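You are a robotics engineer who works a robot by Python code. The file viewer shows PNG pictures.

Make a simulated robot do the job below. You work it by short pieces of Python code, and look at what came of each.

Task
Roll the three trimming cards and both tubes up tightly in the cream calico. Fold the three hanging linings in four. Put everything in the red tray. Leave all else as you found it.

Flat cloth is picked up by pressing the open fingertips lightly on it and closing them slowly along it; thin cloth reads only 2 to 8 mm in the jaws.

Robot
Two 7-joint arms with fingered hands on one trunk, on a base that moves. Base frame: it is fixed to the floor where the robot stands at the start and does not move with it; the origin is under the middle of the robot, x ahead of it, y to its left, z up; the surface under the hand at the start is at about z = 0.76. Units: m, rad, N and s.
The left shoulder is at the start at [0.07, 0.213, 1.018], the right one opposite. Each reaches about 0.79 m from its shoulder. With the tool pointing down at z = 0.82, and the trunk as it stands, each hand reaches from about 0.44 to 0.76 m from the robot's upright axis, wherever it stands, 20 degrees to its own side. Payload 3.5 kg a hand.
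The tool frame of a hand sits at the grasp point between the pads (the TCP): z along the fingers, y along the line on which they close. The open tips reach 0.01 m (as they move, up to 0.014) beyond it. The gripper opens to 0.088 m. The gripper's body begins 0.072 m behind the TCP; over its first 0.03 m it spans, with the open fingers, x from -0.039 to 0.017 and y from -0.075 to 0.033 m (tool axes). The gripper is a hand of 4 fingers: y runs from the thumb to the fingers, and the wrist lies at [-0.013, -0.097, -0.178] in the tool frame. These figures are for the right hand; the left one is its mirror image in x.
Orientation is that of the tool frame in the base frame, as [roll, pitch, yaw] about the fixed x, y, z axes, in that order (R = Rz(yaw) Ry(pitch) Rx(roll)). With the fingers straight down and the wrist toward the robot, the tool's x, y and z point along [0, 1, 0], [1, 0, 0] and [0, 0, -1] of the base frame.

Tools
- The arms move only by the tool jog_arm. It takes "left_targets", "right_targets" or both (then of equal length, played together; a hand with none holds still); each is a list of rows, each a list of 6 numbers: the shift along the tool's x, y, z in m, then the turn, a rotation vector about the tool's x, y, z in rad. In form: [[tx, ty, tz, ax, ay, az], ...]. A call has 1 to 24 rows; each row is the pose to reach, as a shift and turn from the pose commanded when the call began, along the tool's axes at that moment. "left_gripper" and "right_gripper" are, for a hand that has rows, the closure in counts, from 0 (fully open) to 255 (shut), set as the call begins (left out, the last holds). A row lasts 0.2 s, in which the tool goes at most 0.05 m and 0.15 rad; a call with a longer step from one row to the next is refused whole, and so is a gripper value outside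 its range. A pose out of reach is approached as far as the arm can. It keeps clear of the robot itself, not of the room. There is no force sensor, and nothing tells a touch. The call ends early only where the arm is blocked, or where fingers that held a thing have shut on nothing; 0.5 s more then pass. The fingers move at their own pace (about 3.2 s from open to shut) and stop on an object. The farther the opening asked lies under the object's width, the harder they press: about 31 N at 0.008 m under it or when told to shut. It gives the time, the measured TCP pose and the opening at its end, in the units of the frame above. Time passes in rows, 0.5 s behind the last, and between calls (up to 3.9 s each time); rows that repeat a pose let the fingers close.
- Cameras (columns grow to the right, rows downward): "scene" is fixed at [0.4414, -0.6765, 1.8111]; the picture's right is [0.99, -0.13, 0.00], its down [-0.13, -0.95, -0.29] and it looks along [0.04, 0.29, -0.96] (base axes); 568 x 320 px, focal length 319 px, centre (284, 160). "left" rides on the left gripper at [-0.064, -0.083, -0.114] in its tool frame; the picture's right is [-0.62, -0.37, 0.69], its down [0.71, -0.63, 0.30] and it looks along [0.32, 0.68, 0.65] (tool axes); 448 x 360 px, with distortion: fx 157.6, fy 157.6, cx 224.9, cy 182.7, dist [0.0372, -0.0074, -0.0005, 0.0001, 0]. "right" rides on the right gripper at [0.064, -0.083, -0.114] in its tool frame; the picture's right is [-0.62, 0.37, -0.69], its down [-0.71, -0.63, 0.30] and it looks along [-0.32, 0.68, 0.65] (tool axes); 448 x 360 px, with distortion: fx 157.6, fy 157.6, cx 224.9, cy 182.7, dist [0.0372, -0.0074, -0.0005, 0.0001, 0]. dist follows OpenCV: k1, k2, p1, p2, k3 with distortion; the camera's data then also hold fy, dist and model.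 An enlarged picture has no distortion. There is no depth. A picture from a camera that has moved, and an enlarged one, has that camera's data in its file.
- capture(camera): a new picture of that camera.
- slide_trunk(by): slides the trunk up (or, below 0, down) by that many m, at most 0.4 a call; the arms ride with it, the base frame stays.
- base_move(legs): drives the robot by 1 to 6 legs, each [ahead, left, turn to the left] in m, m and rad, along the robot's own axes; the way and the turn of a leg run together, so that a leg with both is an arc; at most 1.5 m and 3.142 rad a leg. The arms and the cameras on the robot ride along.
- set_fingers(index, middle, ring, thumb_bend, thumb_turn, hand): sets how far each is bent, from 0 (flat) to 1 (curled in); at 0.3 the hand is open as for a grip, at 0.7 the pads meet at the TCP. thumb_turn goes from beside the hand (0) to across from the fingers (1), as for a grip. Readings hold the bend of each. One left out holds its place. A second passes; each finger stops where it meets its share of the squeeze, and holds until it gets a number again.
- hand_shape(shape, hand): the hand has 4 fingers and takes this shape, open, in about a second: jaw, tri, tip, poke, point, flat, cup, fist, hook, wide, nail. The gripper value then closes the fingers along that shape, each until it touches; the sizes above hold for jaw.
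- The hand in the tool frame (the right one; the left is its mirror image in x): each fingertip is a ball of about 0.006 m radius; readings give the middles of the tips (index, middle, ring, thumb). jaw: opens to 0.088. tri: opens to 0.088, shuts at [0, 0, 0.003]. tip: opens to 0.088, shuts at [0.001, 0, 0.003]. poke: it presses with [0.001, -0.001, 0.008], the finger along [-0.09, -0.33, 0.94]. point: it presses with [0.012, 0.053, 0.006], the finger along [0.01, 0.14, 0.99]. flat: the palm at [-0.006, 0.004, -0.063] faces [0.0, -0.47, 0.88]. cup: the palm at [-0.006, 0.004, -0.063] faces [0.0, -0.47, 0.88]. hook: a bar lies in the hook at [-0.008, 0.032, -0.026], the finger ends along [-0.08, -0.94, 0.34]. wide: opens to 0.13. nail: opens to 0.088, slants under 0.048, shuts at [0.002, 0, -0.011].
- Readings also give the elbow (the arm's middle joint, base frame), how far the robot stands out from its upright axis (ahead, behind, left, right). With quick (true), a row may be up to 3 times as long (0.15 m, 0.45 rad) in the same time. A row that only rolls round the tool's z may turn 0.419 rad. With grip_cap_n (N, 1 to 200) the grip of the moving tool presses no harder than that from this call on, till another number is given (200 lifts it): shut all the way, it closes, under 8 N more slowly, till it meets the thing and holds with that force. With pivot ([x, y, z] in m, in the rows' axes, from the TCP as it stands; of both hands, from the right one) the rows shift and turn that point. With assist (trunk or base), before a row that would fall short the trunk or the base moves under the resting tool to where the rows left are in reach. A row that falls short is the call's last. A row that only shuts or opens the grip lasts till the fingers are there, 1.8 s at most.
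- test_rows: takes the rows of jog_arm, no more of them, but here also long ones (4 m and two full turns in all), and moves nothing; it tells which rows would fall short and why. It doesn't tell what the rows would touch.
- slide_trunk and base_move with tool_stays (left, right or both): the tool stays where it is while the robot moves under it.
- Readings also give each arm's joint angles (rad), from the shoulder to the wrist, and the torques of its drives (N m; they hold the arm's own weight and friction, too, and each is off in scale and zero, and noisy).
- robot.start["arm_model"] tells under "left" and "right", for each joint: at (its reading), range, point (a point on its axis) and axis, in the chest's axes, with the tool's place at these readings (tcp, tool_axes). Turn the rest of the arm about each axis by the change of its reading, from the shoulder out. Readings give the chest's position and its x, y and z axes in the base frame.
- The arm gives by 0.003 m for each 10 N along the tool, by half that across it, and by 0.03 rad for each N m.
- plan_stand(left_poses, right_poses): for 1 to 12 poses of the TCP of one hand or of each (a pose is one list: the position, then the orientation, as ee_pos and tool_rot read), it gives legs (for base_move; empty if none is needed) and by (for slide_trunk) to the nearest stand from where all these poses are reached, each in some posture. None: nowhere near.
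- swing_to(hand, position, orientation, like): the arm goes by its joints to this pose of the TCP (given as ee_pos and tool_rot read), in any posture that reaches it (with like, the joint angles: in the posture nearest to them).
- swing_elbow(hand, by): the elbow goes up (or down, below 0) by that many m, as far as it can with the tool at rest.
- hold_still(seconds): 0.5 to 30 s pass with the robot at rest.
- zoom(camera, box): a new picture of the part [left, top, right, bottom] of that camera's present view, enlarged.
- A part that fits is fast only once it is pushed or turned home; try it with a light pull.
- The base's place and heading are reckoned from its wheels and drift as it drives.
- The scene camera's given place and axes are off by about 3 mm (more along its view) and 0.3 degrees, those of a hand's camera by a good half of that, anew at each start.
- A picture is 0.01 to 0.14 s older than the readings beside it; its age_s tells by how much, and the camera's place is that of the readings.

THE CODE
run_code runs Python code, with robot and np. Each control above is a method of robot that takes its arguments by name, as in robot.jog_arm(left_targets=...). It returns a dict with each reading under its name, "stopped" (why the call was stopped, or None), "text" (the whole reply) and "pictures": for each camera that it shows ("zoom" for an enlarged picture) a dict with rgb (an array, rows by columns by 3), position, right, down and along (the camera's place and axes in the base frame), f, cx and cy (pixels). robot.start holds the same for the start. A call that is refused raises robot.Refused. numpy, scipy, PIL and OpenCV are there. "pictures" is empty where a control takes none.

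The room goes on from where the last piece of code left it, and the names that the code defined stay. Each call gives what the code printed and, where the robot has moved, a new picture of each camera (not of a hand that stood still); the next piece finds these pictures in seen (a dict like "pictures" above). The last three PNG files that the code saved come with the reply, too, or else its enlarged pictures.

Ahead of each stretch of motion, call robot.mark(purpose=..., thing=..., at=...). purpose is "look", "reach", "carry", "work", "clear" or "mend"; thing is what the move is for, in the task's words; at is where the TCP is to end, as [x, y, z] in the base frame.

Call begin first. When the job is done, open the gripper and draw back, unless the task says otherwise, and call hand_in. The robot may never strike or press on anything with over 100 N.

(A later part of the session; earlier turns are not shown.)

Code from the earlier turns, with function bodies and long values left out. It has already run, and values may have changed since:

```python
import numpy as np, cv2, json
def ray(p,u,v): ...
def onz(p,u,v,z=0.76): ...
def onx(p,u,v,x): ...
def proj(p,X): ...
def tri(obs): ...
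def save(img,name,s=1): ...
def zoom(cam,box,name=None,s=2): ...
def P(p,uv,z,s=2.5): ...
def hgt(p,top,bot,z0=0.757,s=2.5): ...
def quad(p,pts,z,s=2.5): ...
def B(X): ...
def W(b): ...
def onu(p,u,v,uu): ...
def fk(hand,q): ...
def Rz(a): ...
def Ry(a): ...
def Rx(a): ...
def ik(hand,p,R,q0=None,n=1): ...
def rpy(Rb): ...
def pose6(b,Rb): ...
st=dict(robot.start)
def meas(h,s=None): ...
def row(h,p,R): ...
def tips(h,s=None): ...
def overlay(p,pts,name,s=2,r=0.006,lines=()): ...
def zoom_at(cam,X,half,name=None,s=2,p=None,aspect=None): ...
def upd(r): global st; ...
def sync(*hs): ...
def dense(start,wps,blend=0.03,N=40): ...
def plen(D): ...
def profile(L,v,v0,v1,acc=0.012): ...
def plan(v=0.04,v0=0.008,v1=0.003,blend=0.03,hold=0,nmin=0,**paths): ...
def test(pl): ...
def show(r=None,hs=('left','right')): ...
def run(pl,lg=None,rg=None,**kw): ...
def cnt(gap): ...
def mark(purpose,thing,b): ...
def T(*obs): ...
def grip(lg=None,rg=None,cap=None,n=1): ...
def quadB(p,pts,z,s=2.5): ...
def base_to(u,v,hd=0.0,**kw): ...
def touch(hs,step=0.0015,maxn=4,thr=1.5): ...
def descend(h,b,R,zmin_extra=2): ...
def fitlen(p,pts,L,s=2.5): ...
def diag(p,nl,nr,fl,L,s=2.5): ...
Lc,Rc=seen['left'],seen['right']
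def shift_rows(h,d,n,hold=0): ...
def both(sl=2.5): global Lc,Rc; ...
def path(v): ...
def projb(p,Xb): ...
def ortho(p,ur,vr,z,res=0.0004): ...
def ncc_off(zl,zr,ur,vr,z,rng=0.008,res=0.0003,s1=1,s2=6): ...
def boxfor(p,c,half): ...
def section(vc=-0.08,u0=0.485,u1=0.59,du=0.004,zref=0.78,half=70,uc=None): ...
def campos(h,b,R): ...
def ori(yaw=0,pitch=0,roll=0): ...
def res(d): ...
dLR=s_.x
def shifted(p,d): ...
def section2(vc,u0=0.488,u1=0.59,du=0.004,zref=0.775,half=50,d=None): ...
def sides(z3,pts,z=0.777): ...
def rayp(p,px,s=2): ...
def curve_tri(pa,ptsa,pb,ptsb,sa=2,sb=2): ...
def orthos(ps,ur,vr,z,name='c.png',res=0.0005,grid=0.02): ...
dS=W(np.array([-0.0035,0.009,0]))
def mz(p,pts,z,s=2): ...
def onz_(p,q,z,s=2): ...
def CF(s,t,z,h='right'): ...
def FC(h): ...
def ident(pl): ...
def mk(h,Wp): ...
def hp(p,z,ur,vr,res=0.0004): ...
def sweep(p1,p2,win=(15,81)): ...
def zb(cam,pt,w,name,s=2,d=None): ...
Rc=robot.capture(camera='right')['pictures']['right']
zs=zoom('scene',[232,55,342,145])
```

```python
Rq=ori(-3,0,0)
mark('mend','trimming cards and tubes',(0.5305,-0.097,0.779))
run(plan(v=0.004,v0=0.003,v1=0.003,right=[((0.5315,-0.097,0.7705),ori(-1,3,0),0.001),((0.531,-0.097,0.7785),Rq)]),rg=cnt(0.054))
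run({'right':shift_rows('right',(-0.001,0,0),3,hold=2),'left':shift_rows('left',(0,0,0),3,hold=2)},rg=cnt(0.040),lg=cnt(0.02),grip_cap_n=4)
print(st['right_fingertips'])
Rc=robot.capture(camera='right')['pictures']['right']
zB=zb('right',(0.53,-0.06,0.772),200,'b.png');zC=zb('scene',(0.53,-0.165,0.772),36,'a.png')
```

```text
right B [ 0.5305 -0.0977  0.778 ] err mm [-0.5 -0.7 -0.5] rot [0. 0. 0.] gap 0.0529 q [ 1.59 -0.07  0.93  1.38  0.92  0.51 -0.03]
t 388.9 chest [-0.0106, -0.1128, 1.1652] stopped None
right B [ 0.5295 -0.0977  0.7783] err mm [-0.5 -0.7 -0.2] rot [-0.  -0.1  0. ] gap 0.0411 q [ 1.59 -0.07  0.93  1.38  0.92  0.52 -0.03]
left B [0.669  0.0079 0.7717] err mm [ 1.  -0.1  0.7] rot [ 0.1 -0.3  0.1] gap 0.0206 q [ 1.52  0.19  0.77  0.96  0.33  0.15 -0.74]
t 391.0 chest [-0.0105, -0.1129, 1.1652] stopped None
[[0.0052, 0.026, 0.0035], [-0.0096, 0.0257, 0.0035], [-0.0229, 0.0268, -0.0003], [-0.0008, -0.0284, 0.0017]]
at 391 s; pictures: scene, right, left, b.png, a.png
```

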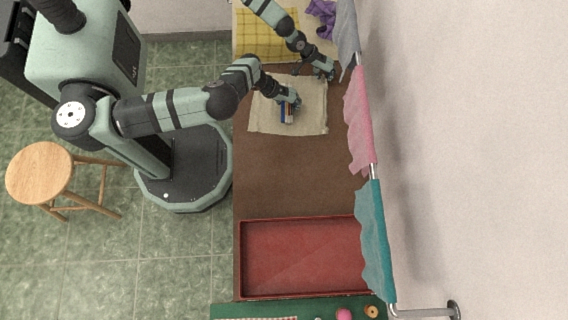

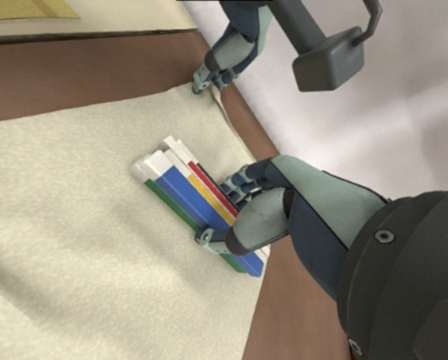

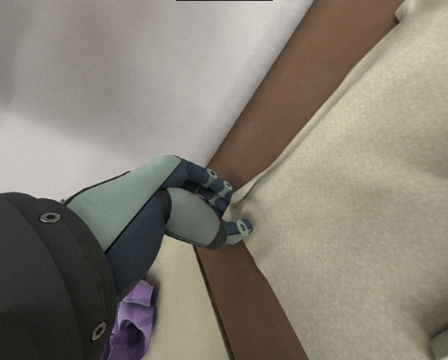

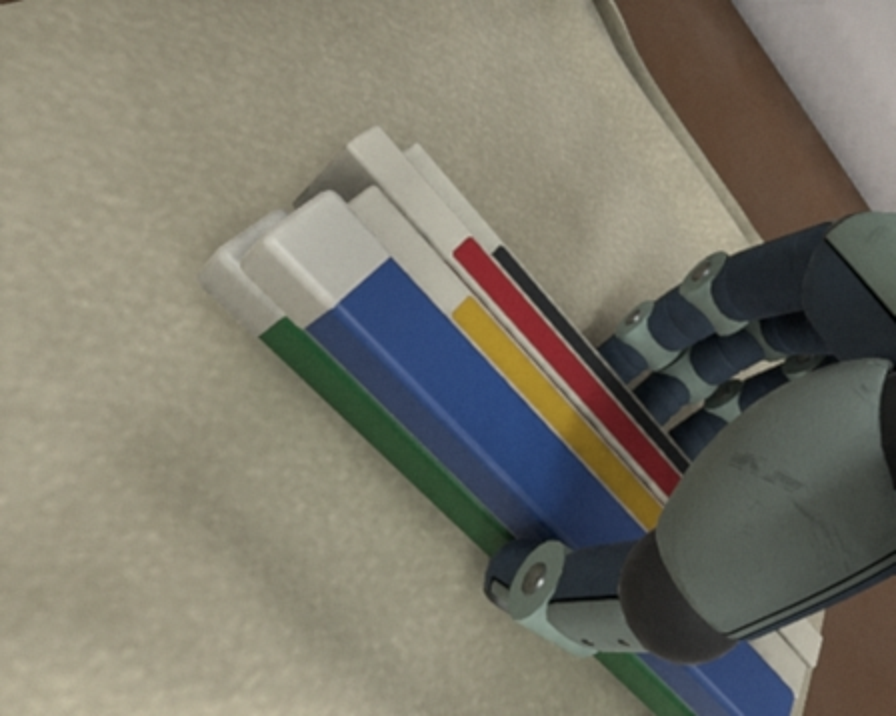

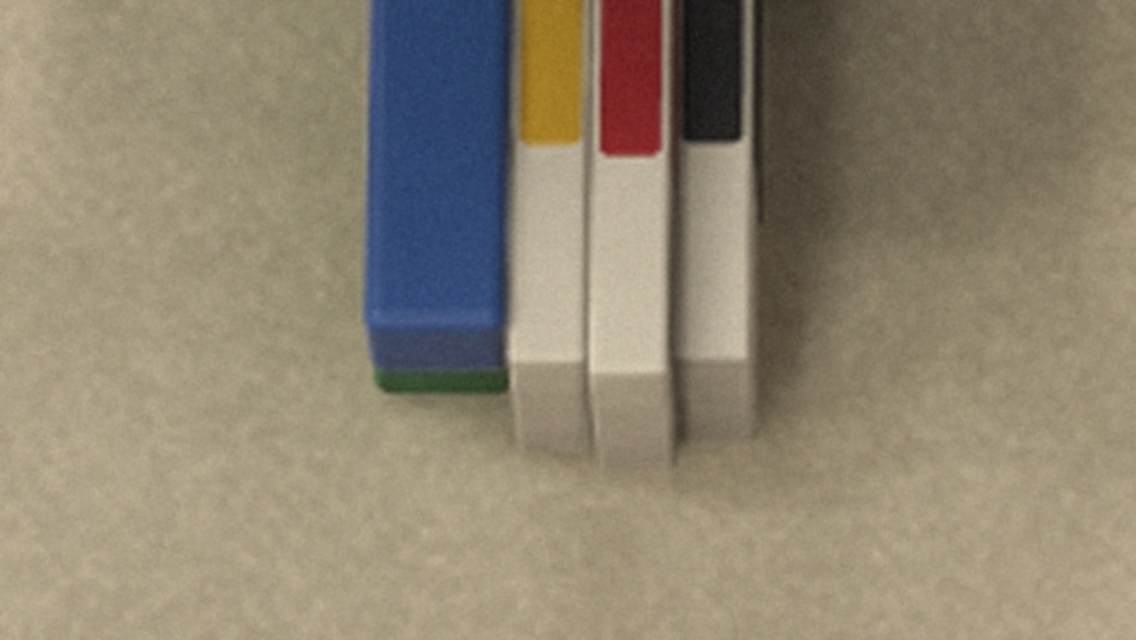

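```python
Rl=ori(-13,-0.5,0);Rr=ori(-9,0.2,0)
pl=plan(v=0.035,v0=0.006,v1=0.006,left=[((0.669,0.008,0.81),ori(-10,4,0),0.015),((0.52,0.04,0.83),Rl,0.04),((0.448,0.026,0.80),Rl)],
        right=[((0.530,-0.097,0.812),Rq,0.01),((0.46,-0.165,0.825),Rr,0.03),((0.414,-0.174,0.80),Rr)])
r=test(pl);print(r['text'][:500],len(pl['right']))
if 'every row' in r['text']:
    mark('reach','cream calico',(0.414,-0.174,0.80))
    grip(rg=cnt(0.05))
    run(pl)
    both();zs=zoom('scene',[232,55,342,145])
    orthos([shifted(zs,dS),shifted(Lc,dLR),Rc],(0.36,0.58),(-0.25,0.07),0.762,res=0.0005,grid=0.01)
```

```text
11 rows: every row is in reach
every row is in reach
left fingertips at the last pose, as now bent (base frame): [[0.463, -0.023, 0.797], [0.467, -0.008, 0.797], [0.471, 0.004, 0.8], [0.433, -0.008, 0.798]]
right fingertips at the last pose, as now bent (base frame): [[0.424, -0.211, 0.797], [0.421, -0.224, 0.797], [0.418, -0.238, 0.8], [0.37, -0.203, 0.798]] 11
right B [ 0.5295 -0.0977  0.7785] err mm [-0.5 -0.7  0. ] rot [0. 0. 0.] gap 0.0491 q [ 1.59 -0.07  0.93  1.38  0.92  0.52 -0.03]
t 391.8 chest [-0.0105, -0.1129, 1.1652] stopped None
  tips [[0.0041, 0.0317, 0.0027], [-0.0089, 0.0312, 0.0027], [-0.0237, 0.0307, -0.0002], [0.0001, -0.0321, 0.0023]] [0.47, 0.47, 0.47, 0.49, 0.99]
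left B [0.4477 0.026  0.8001] err mm [-0.3  0.   0.1] rot [-0.1 -0.3  0.2] gap 0.0206 q [ 1.8   0.56  0.7   2.08  0.47  0.73 -0.59]
right B [ 0.4132 -0.1745  0.7996] err mm [-0.8 -0.5 -0.4] rot [ 0.1  0.1 -0. ] gap 0.0491 q [ 1.75 -0.01  0.83  2.03  1.21  0.68  0.67]
t 394.5 chest [-0.0114, -0.1124, 1.1642] stopped None
at 394 s; pictures: scene, right, left, a.png, b.png, c.png
```

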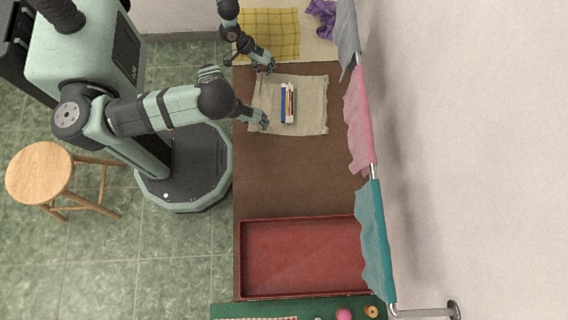

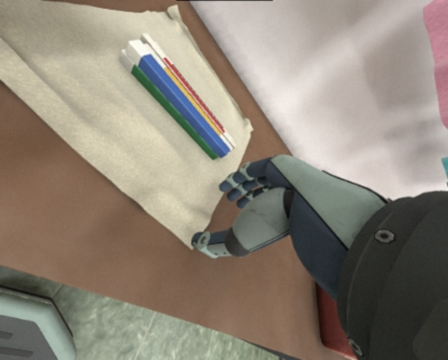

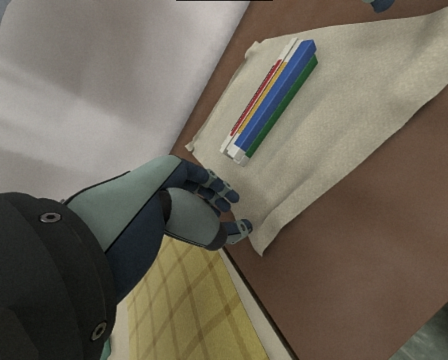

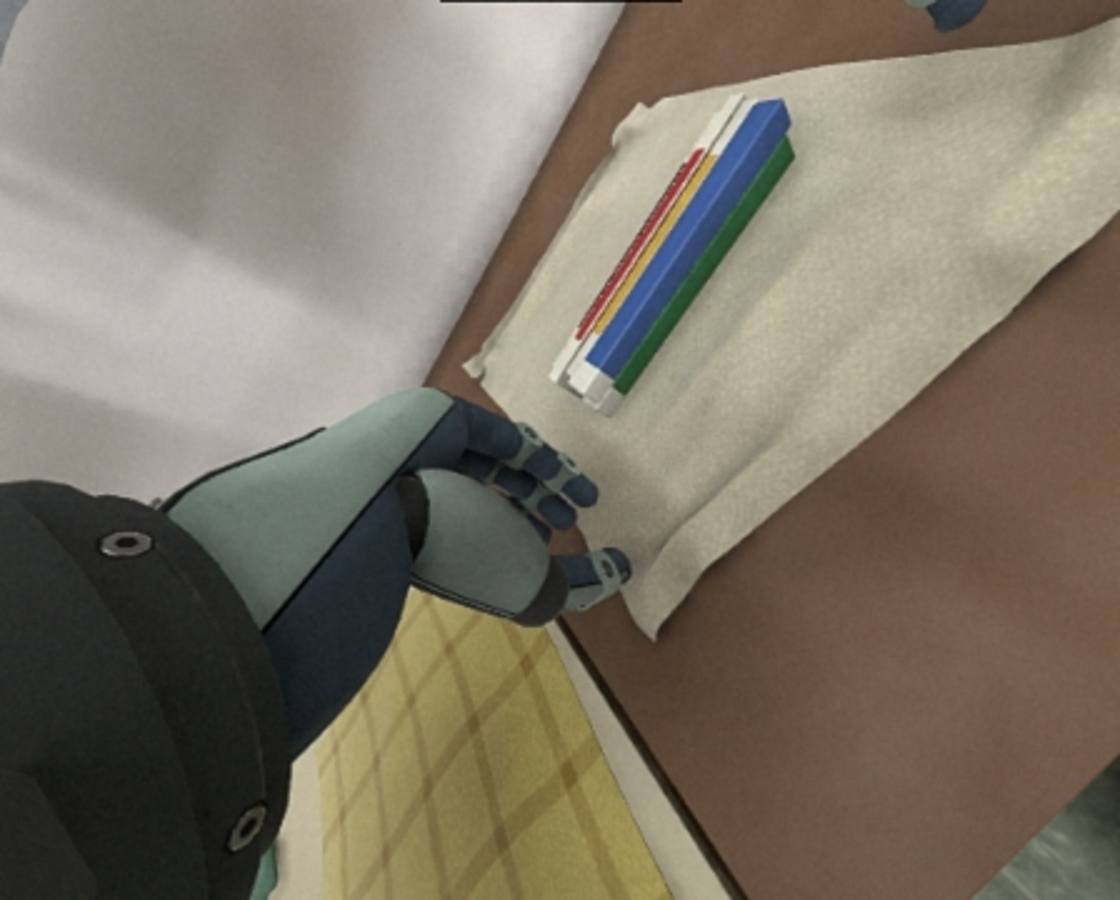

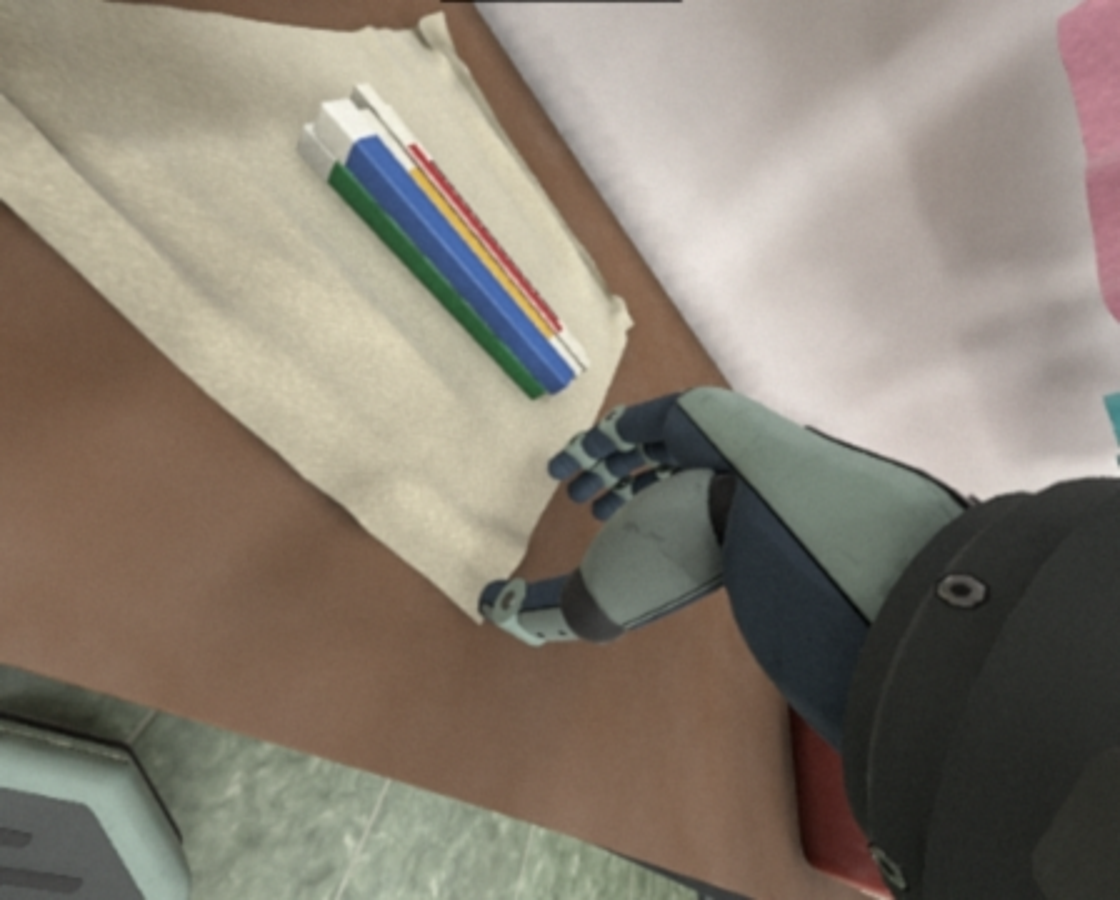

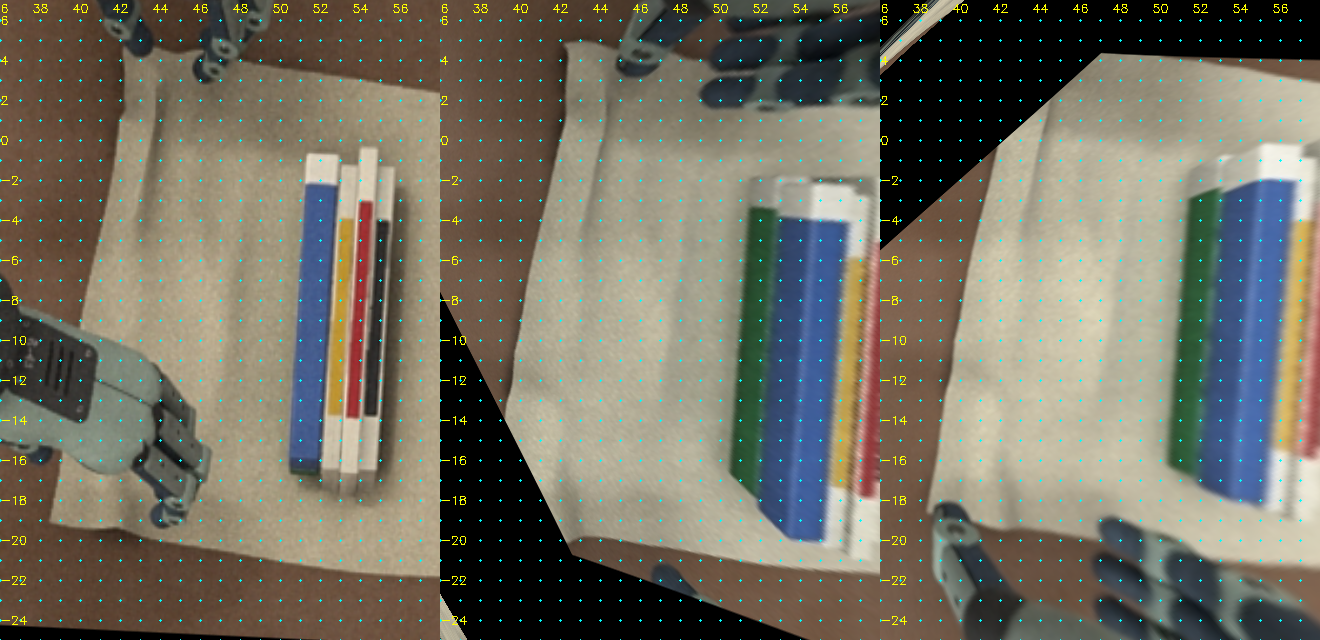

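```python
mark('reach','cream calico',(0.414,-0.171,0.767))
Rl=ori(-11,-0.5,0)
pl=plan(v=0.012,v0=0.006,v1=0.002,left=[((0.441,0.028,0.785),Rl,0.004),((0.441,0.028,0.7675),Rl)],right=[((0.414,-0.171,0.787),Rr,0.004),((0.414,-0.171,0.7695),Rr)])
run(pl,lg=cnt(0.027),rg=cnt(0.032),grip_cap_n=7)
touch(['left','right'],step=0.0013,maxn=4)
zl=zoom('left',[200,170,290,250],'a.png',2)
zr=zoom('right',[165,170,255,250],'b.png',2)
```

```text
left B [0.4408 0.0278 0.7672] err mm [-0.2 -0.2 -0.3] rot [-0.  -0.2 -0.1] gap 0.0272 q [ 1.7   0.53  0.67  2.03  0.39  0.79 -0.61]
right B [ 0.4133 -0.1711  0.7697] err mm [-0.7 -0.1  0.2] rot [ 0.2  0.2 -0.1] gap 0.033 q [ 1.67 -0.04  0.79  1.94  1.16  0.72  0.63]
t 395.7 chest [-0.0114, -0.1127, 1.1644] stopped None
left z 0.7671 lag 1.2 dtau [-1.  -0.5 -0.  -0.1  0.2  0.   0. ] [[-0.005, 0.0187, 0.0035], [0.0102, 0.0191, 0.0035], [0.0228, 0.02, -0.0002], [-0.0001, -0.0204, 0.0015]]
right z 0.7679 lag -0.5 dtau [-0.1 -0.2  0.  -0.1 -0.  -0.1 -0. ] [[0.0054, 0.0217, 0.0026], [-0.0101, 0.0224, 0.0036], [-0.0232, 0.0229, -0.0006], [-0.0002, -0.0225, 0.0012]]
right z 0.7677 lag 0.6 dtau [-0.7  1.  -0.6 -0.1 -0.2 -0.4 -0.1] [[0.0054, 0.0217, 0.0026], [-0.0083, 0.0218, 0.0038], [-0.0232, 0.0229, -0.0006], [-0.0002, -0.0225, 0.0012]]
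right z 0.7684 lag 2.6 dtau [-2.9 -0.2 -1.4 -0.  -0.2 -0.4 -0. ] [[0.0052, 0.0218, 0.0038], [-0.0083, 0.0218, 0.0038], [-0.0232, 0.0229, -0.0006], [-0.0012, -0.0229, 0.0028]]
at 398 s; pictures: scene, right, left, a.png, b.png
```

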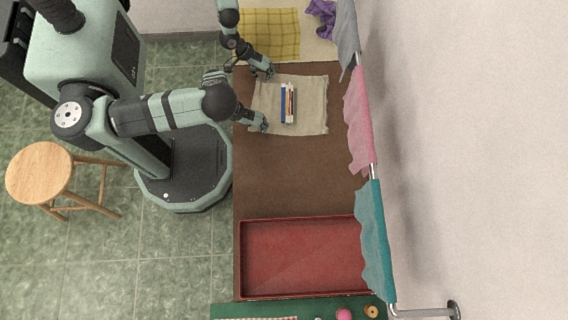

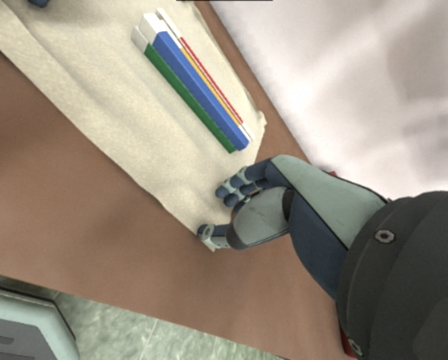

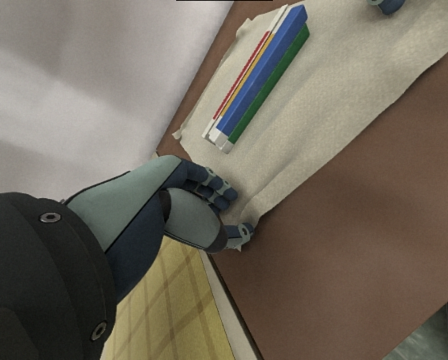

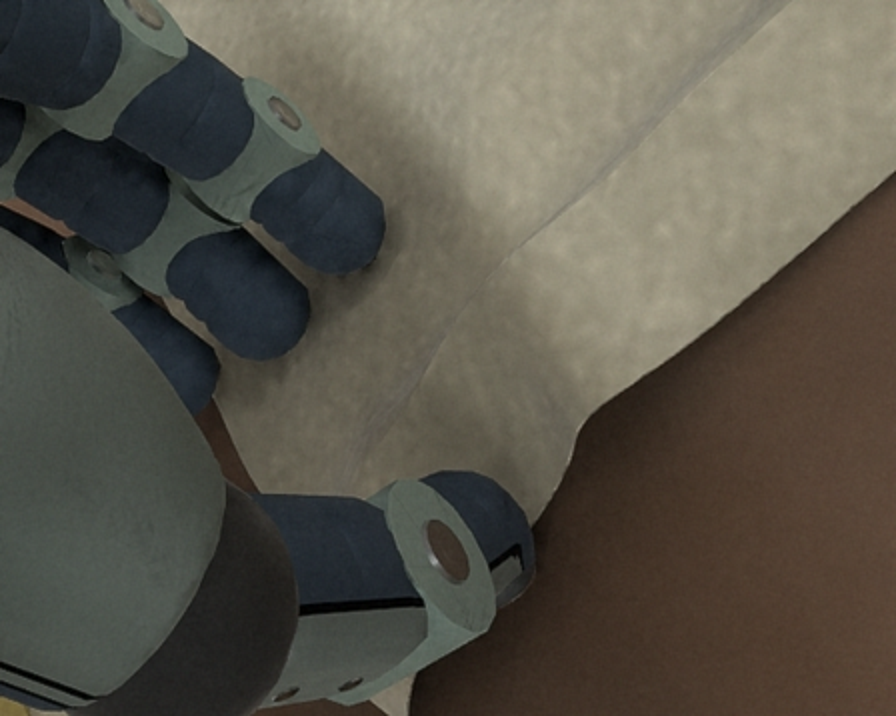

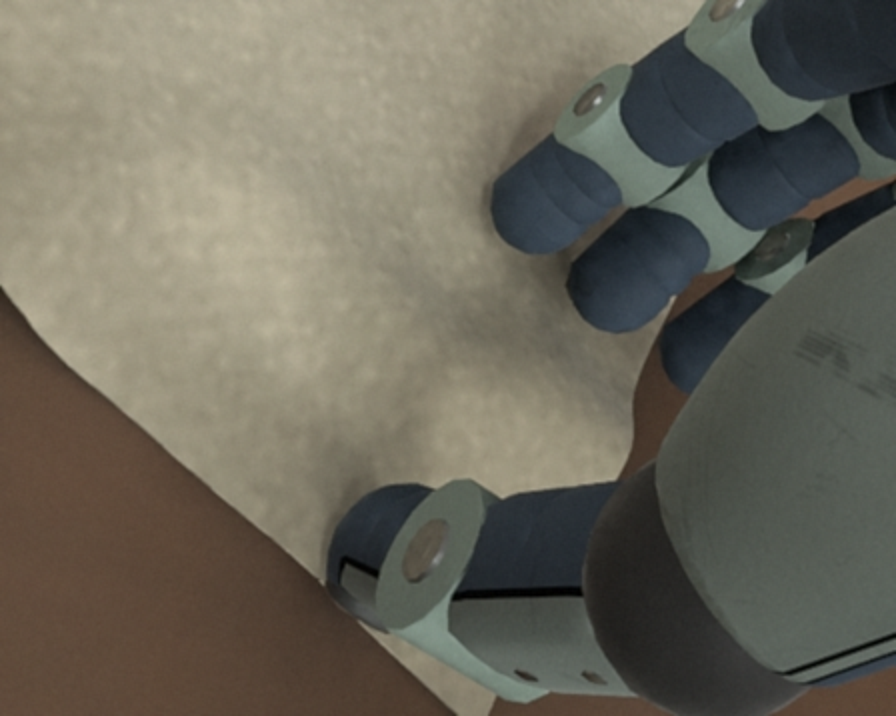

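```python
run({'left':shift_rows('left',(0.008,-0.0015,-0.0005),7,hold=2),'right':shift_rows('right',(0.010,-0.0015,0.0005),7,hold=2)},lg=255,rg=255,grip_cap_n=7)
print(st['left_fingertips'],st['right_fingertips'])
zl=zoom('left',[200,170,290,250],'a.png',2)
zr=zoom('right',[165,170,255,250],'b.png',2)
zs=zoom('scene',[232,55,342,145]);orthos([shifted(zs,dS)],(0.36,0.70),(-0.25,0.07),0.762,res=0.0004,grid=0.01)
```

```text
left B [0.4495 0.0255 0.7671] err mm [ 0.5 -1.   1.4] rot [-0.1 -0.3 -0.1] gap 0.0 q [ 1.7   0.52  0.67  1.99  0.39  0.76 -0.61]
right B [ 0.4239 -0.1732  0.7685] err mm [-0.1 -0.7  2.4] rot [ 0.1  0.1 -0. ] gap 0.0 q [ 1.68 -0.02  0.78  1.91  1.11  0.72  0.56]
t 400.5 chest [-0.0128, -0.1128, 1.1646] stopped None
[[-0.0044, 0.0015, 0.0033], [0.0092, -0.0012, 0.0026], [0.0226, -0.0027, -0.0005], [0.0008, -0.0035, 0.0029]] [[0.0066, 0.0015, 0.0031], [-0.0089, -0.0007, 0.0039], [-0.0239, -0.0013, 0.0002], [-0.0009, -0.0085, 0.0028]]
at 400 s; pictures: scene, right, left, a.png, b.png, c.png
```

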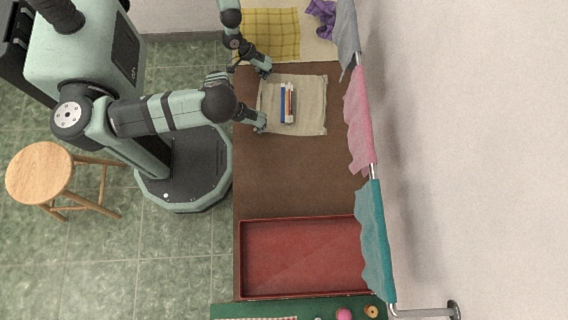

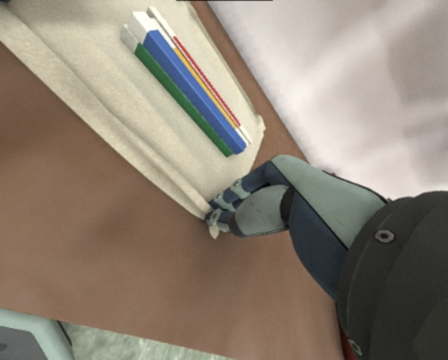

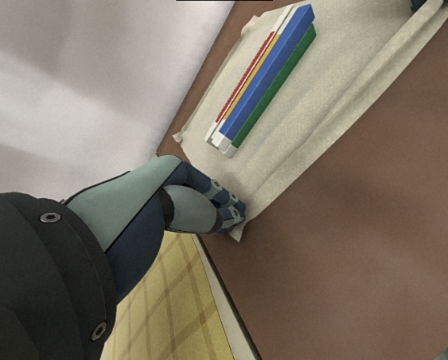

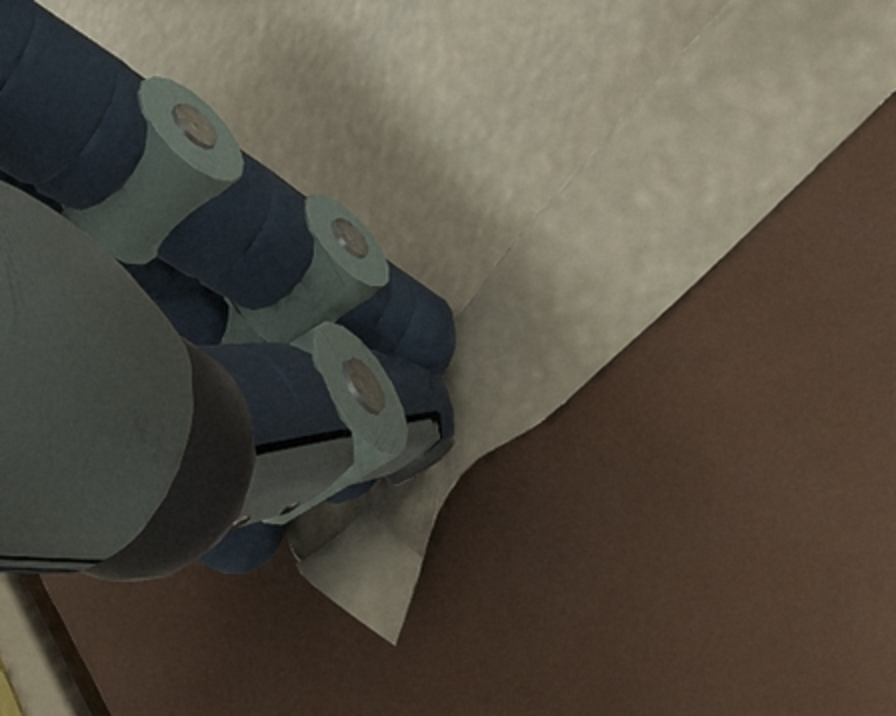

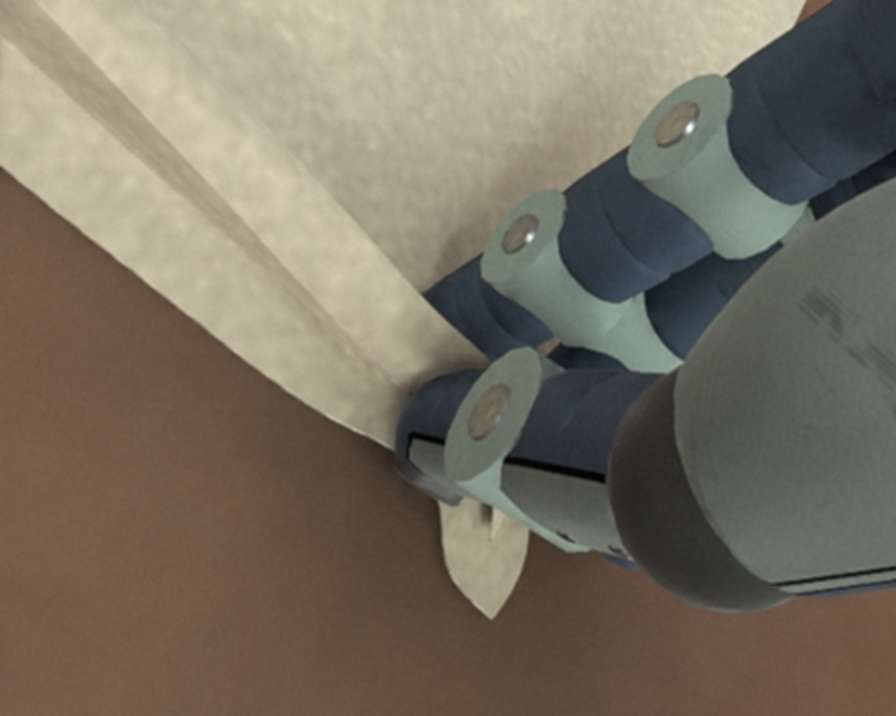

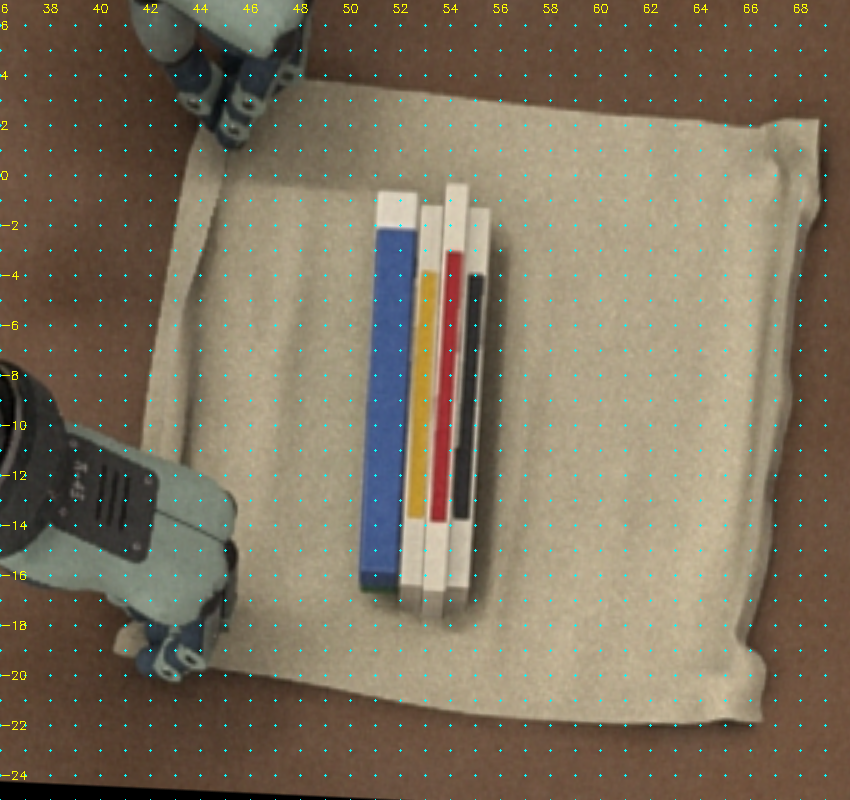

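```python
mark('mend','cream calico',(0.444,0.026,0.765))
Rl=ori(-11,1,0)
pl=plan(v=0.005,v0=0.005,v1=0.002,nmin=6,left=[((0.449,0.0265,0.777),Rl,0.002),((0.444,0.027,0.777),Rl)])
run(pl,lg=cnt(0.03),grip_cap_n=7)
zl=zoom('left',[200,170,290,250],'a.png',2)
zr=zoom('right',[0,0,90,70],'b.png',2)
zC=zb('scene',(0.445,0.02,0.762),36,'c.png')
```

```text
left B [0.4443 0.0268 0.7766] err mm [ 0.3 -0.2 -0.4] rot [ 0.1 -0.3  0.2] gap 0.0303 q [ 1.72  0.54  0.66  2.05  0.39  0.81 -0.6 ]
t 402.7 chest [-0.0123, -0.1126, 1.1646] stopped None
at 403 s; pictures: scene, left, a.png, b.png, c.png
```

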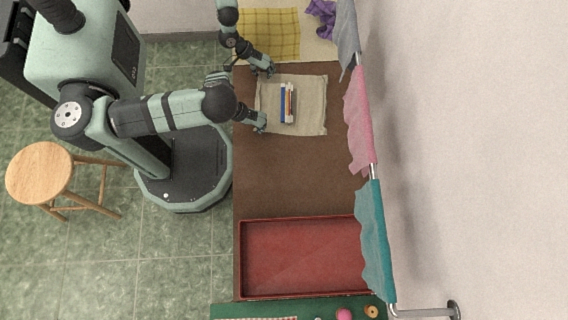

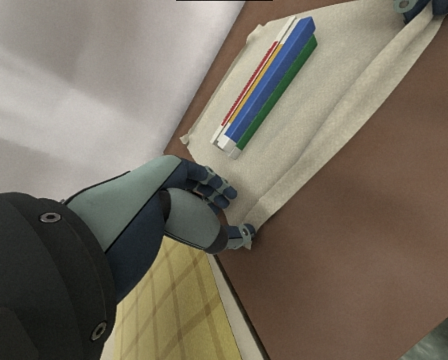

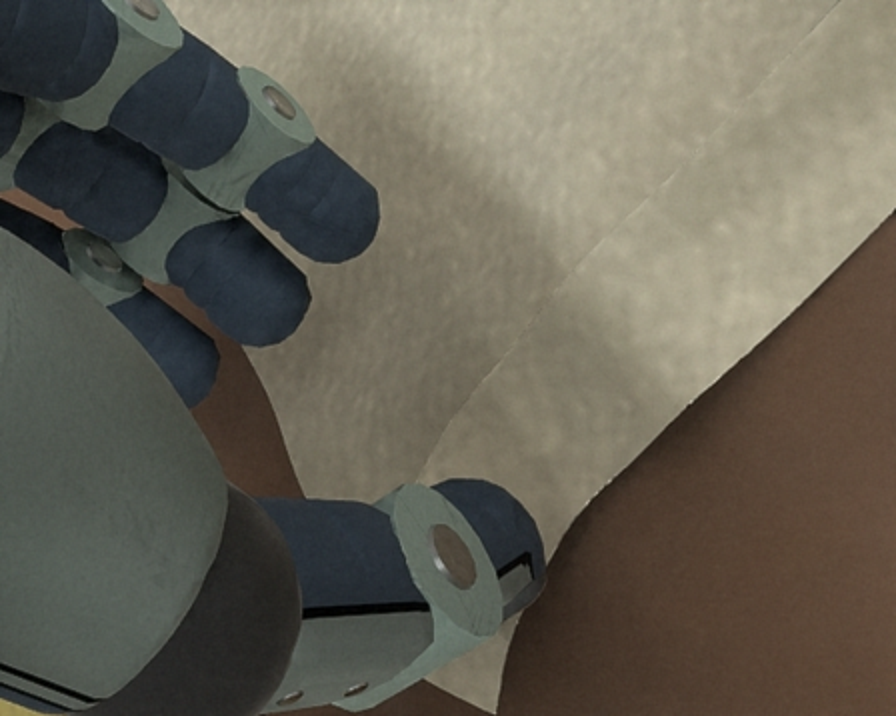

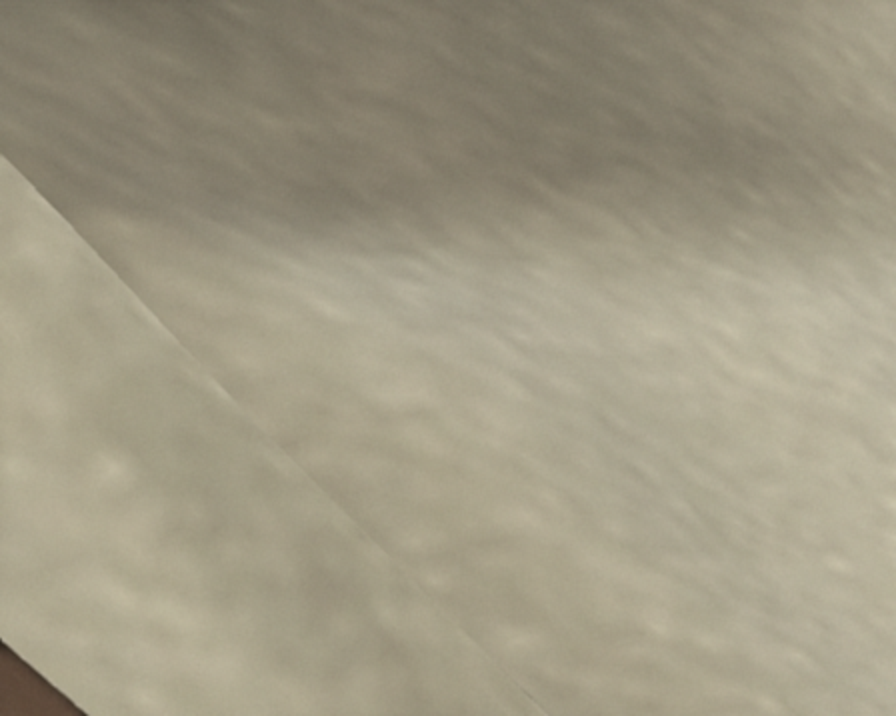

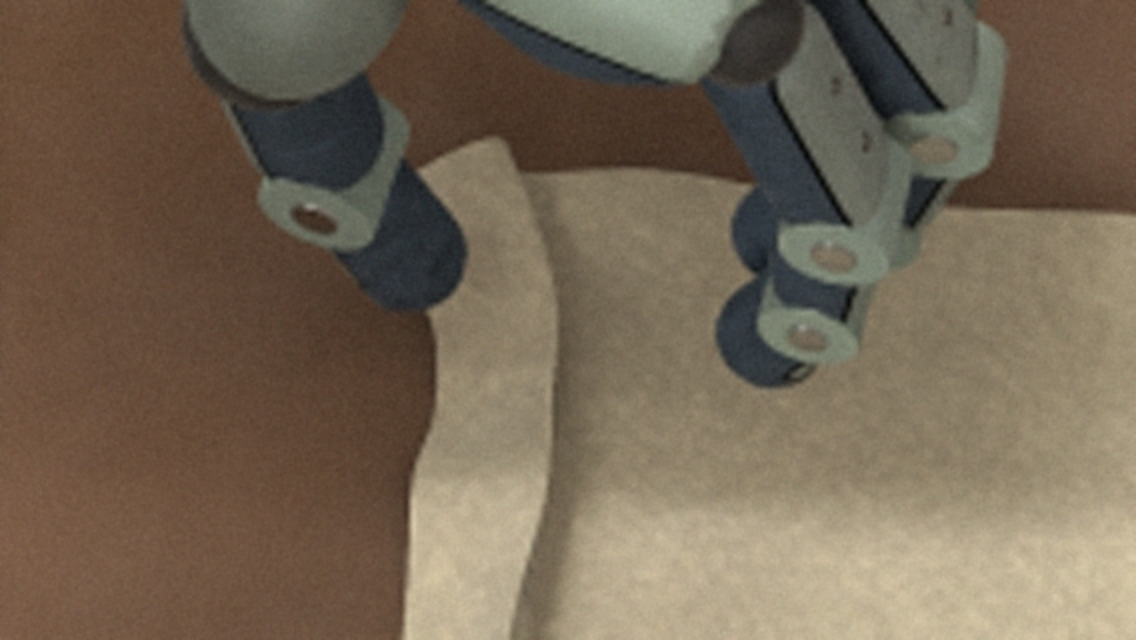

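```python
sL=shifted(zl,dLR);sC=shifted(zC,dS)
print('crest');curve_tri(sL,[(430,470),(470,395),(560,285),(690,160)],sC,[(505,140),(530,200),(550,270),(557,330),(555,400),(545,500),(520,600),(512,640)])
print('edge');curve_tri(sL,[(520,610),(560,540),(600,490),(700,395)],sC,[(410,175),(420,250),(432,320),(436,370),(435,410),(412,480),(405,640)])
print([ (B(t)+dLR).round(4) for t in tips('left')])
```

```text
crest
(430, 470) [0.441 0.028 0.767] 0.0 [549. 268.]
(470, 395) [0.441 0.018 0.768] 0.0 [557. 335.]
(560, 285) [0.44  0.002 0.768] 0.0 [550. 454.]
(690, 160) [ 0.436 -0.017  0.768] 0.0 [520. 599.]
edge
(520, 610) [0.425 0.033 0.761] 0.0 [423. 266.]
(560, 540) [0.426 0.024 0.761] 0.0 [433. 329.]
(600, 490) [0.426 0.017 0.76 ] 0.0 [436. 383.]
(700, 395) [0.423 0.002 0.761] 0.1 [411. 492.]
[array([0.4653, 0.0118, 0.7785]), array([0.4677, 0.0257, 0.7785]), array([0.4708, 0.039 , 0.7813]), array([0.4241, 0.0252, 0.7784])]
at 403 s; pictures: none, as the robot has not moved
```

```python
pl=plan(v=0.005,v0=0.005,v1=0.002,nmin=6,left=[((0.434,0.028,0.778),Rl,0.002),((0.433,0.028,0.7655),Rl)])
run(pl,lg=cnt(0.021),grip_cap_n=7)
print(st['left_fingertips'])
zl=zoom('left',[200,170,290,250],'b.png',2)
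run({'left':shift_rows('left',(0.008,-0.0015,0),5,hold=2)},lg=255,grip_cap_n=7)
print(st['left_fingertips'])
zl=zoom('left',[200,170,290,250],'a.png',2)
zC=zb('scene',(0.445,0.02,0.762),36,'c.png')
```

```text
left B [0.4336 0.0267 0.7671] err mm [ 0.6 -1.3  1.6] rot [ 0.  -0.4  0.2] gap 0.0201 q [ 1.7   0.53  0.64  2.06  0.35  0.85 -0.63]
t 404.4 chest [-0.0127, -0.1127, 1.1647] stopped None
[[-0.0054, 0.0162, 0.004], [0.0088, 0.0161, 0.0032], [0.0229, 0.0169, -0.0006], [-0.0005, -0.0165, 0.0024]]
left B [0.4406 0.0246 0.7677] err mm [-0.4 -1.9  2.2] rot [-0.1 -0.3  0.1] gap 0.0 q [ 1.7   0.52  0.65  2.03  0.36  0.83 -0.62]
t 406.2 chest [-0.0133, -0.1128, 1.1646] stopped None
[[-0.0061, -0.001, 0.0021], [0.0102, -0.0032, 0.0031], [0.0228, -0.0008, 0.0012], [0.0011, -0.0075, 0.0034]]
at 406 s; pictures: scene, left, b.png, a.png, c.png
```

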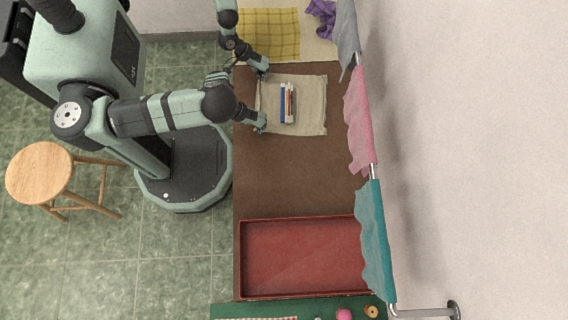

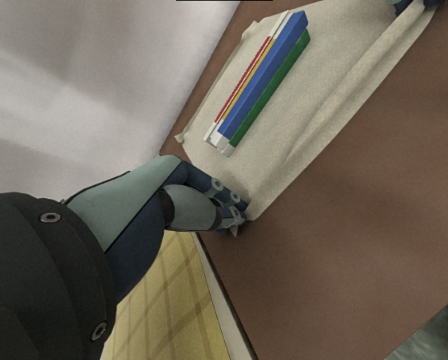

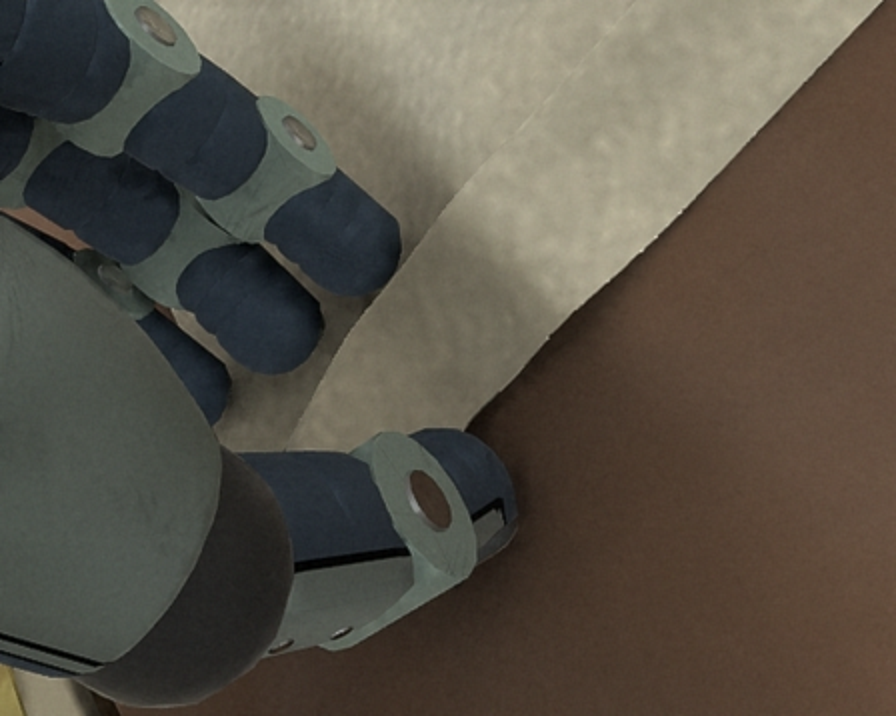

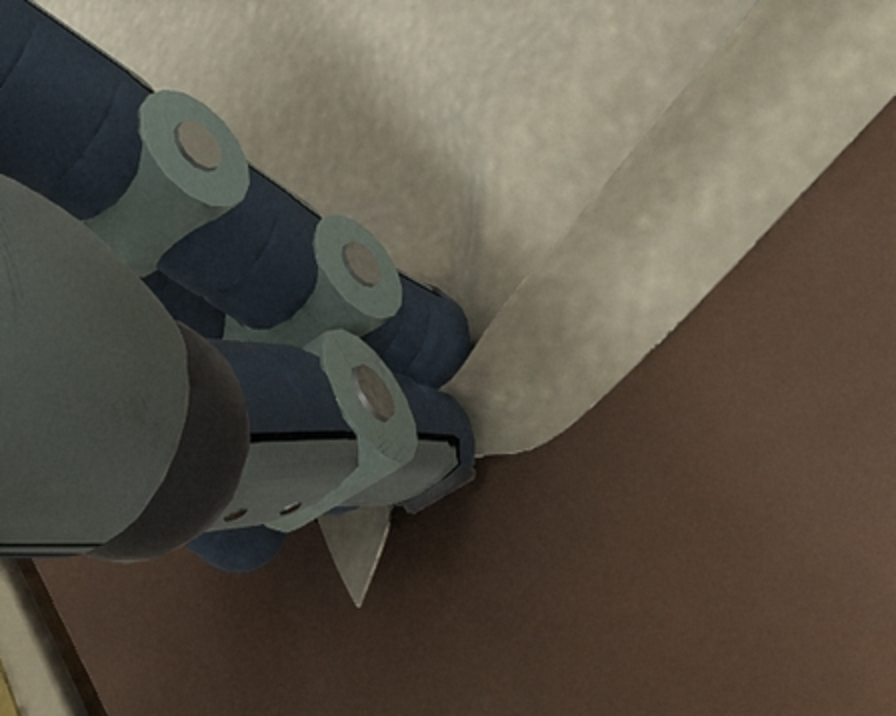

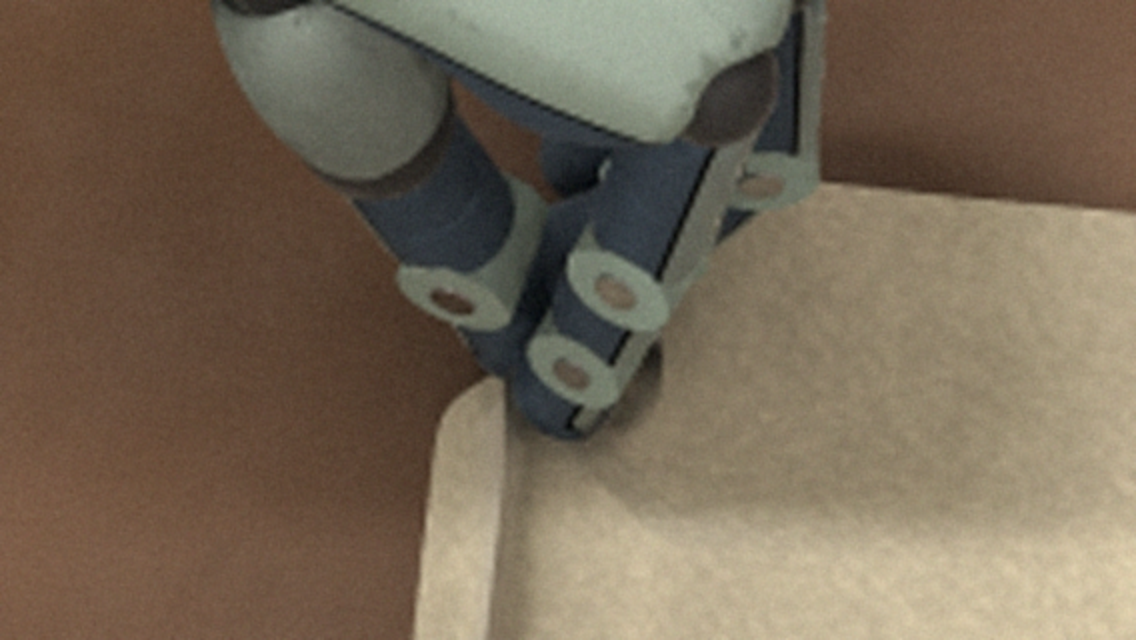

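```python
yc=np.radians(-3);nC=np.array([np.cos(yc),np.sin(yc),0]);tC=np.array([-np.sin(yc),np.cos(yc),0]);sF=float(np.array([0.5055,-0.0925,0])@nC)
print(FC('left'),FC('right'))
tl=FC('left')[1];tr=FC('right')[1]
mark('work','cream calico',CF(-0.07,tr,0.785))
pl=plan(v=0.006,v0=0.004,v1=0.005,left=mk('left',[(-0.064,tl-0.001,0.787,-11,0)]),right=mk('right',[(-0.073,tr-0.001,0.786,-8,0)]))
run(pl)
print(st['left_fingertips'],st['right_fingertips'])
zl=zoom('left',[180,130,340,270],'a.png',2)
zr=zoom('right',[110,130,270,270],'b.png',2)
```

```text
[-0.0694  0.0419  0.7718] [-0.0769 -0.151   0.7686]
left B [0.4465 0.0225 0.7825] err mm [ 0.6 -0.8 -0.4] rot [ 0.2 -0.3  0.1] gap 0.0 q [ 1.75  0.52  0.68  2.05  0.46  0.78 -0.55]
right B [ 0.4282 -0.176   0.7852] err mm [ 0.1 -1.3 -0.8] rot [0.  0.1 0. ] gap 0.0 q [1.73 0.   0.79 1.95 1.1  0.69 0.54]
t 407.7 chest [-0.0111, -0.113, 1.1646] stopped None
[[-0.0046, 0.0016, 0.0033], [0.0094, -0.0017, 0.0032], [0.0228, -0.0008, 0.0012], [0.0021, -0.0057, 0.0024]] [[0.0063, 0.0028, 0.0028], [-0.0094, -0.0025, 0.0037], [-0.0239, -0.0013, 0.0002], [-0.0009, -0.0085, 0.0028]]
at 408 s; pictures: scene, right, left, a.png, b.png
```

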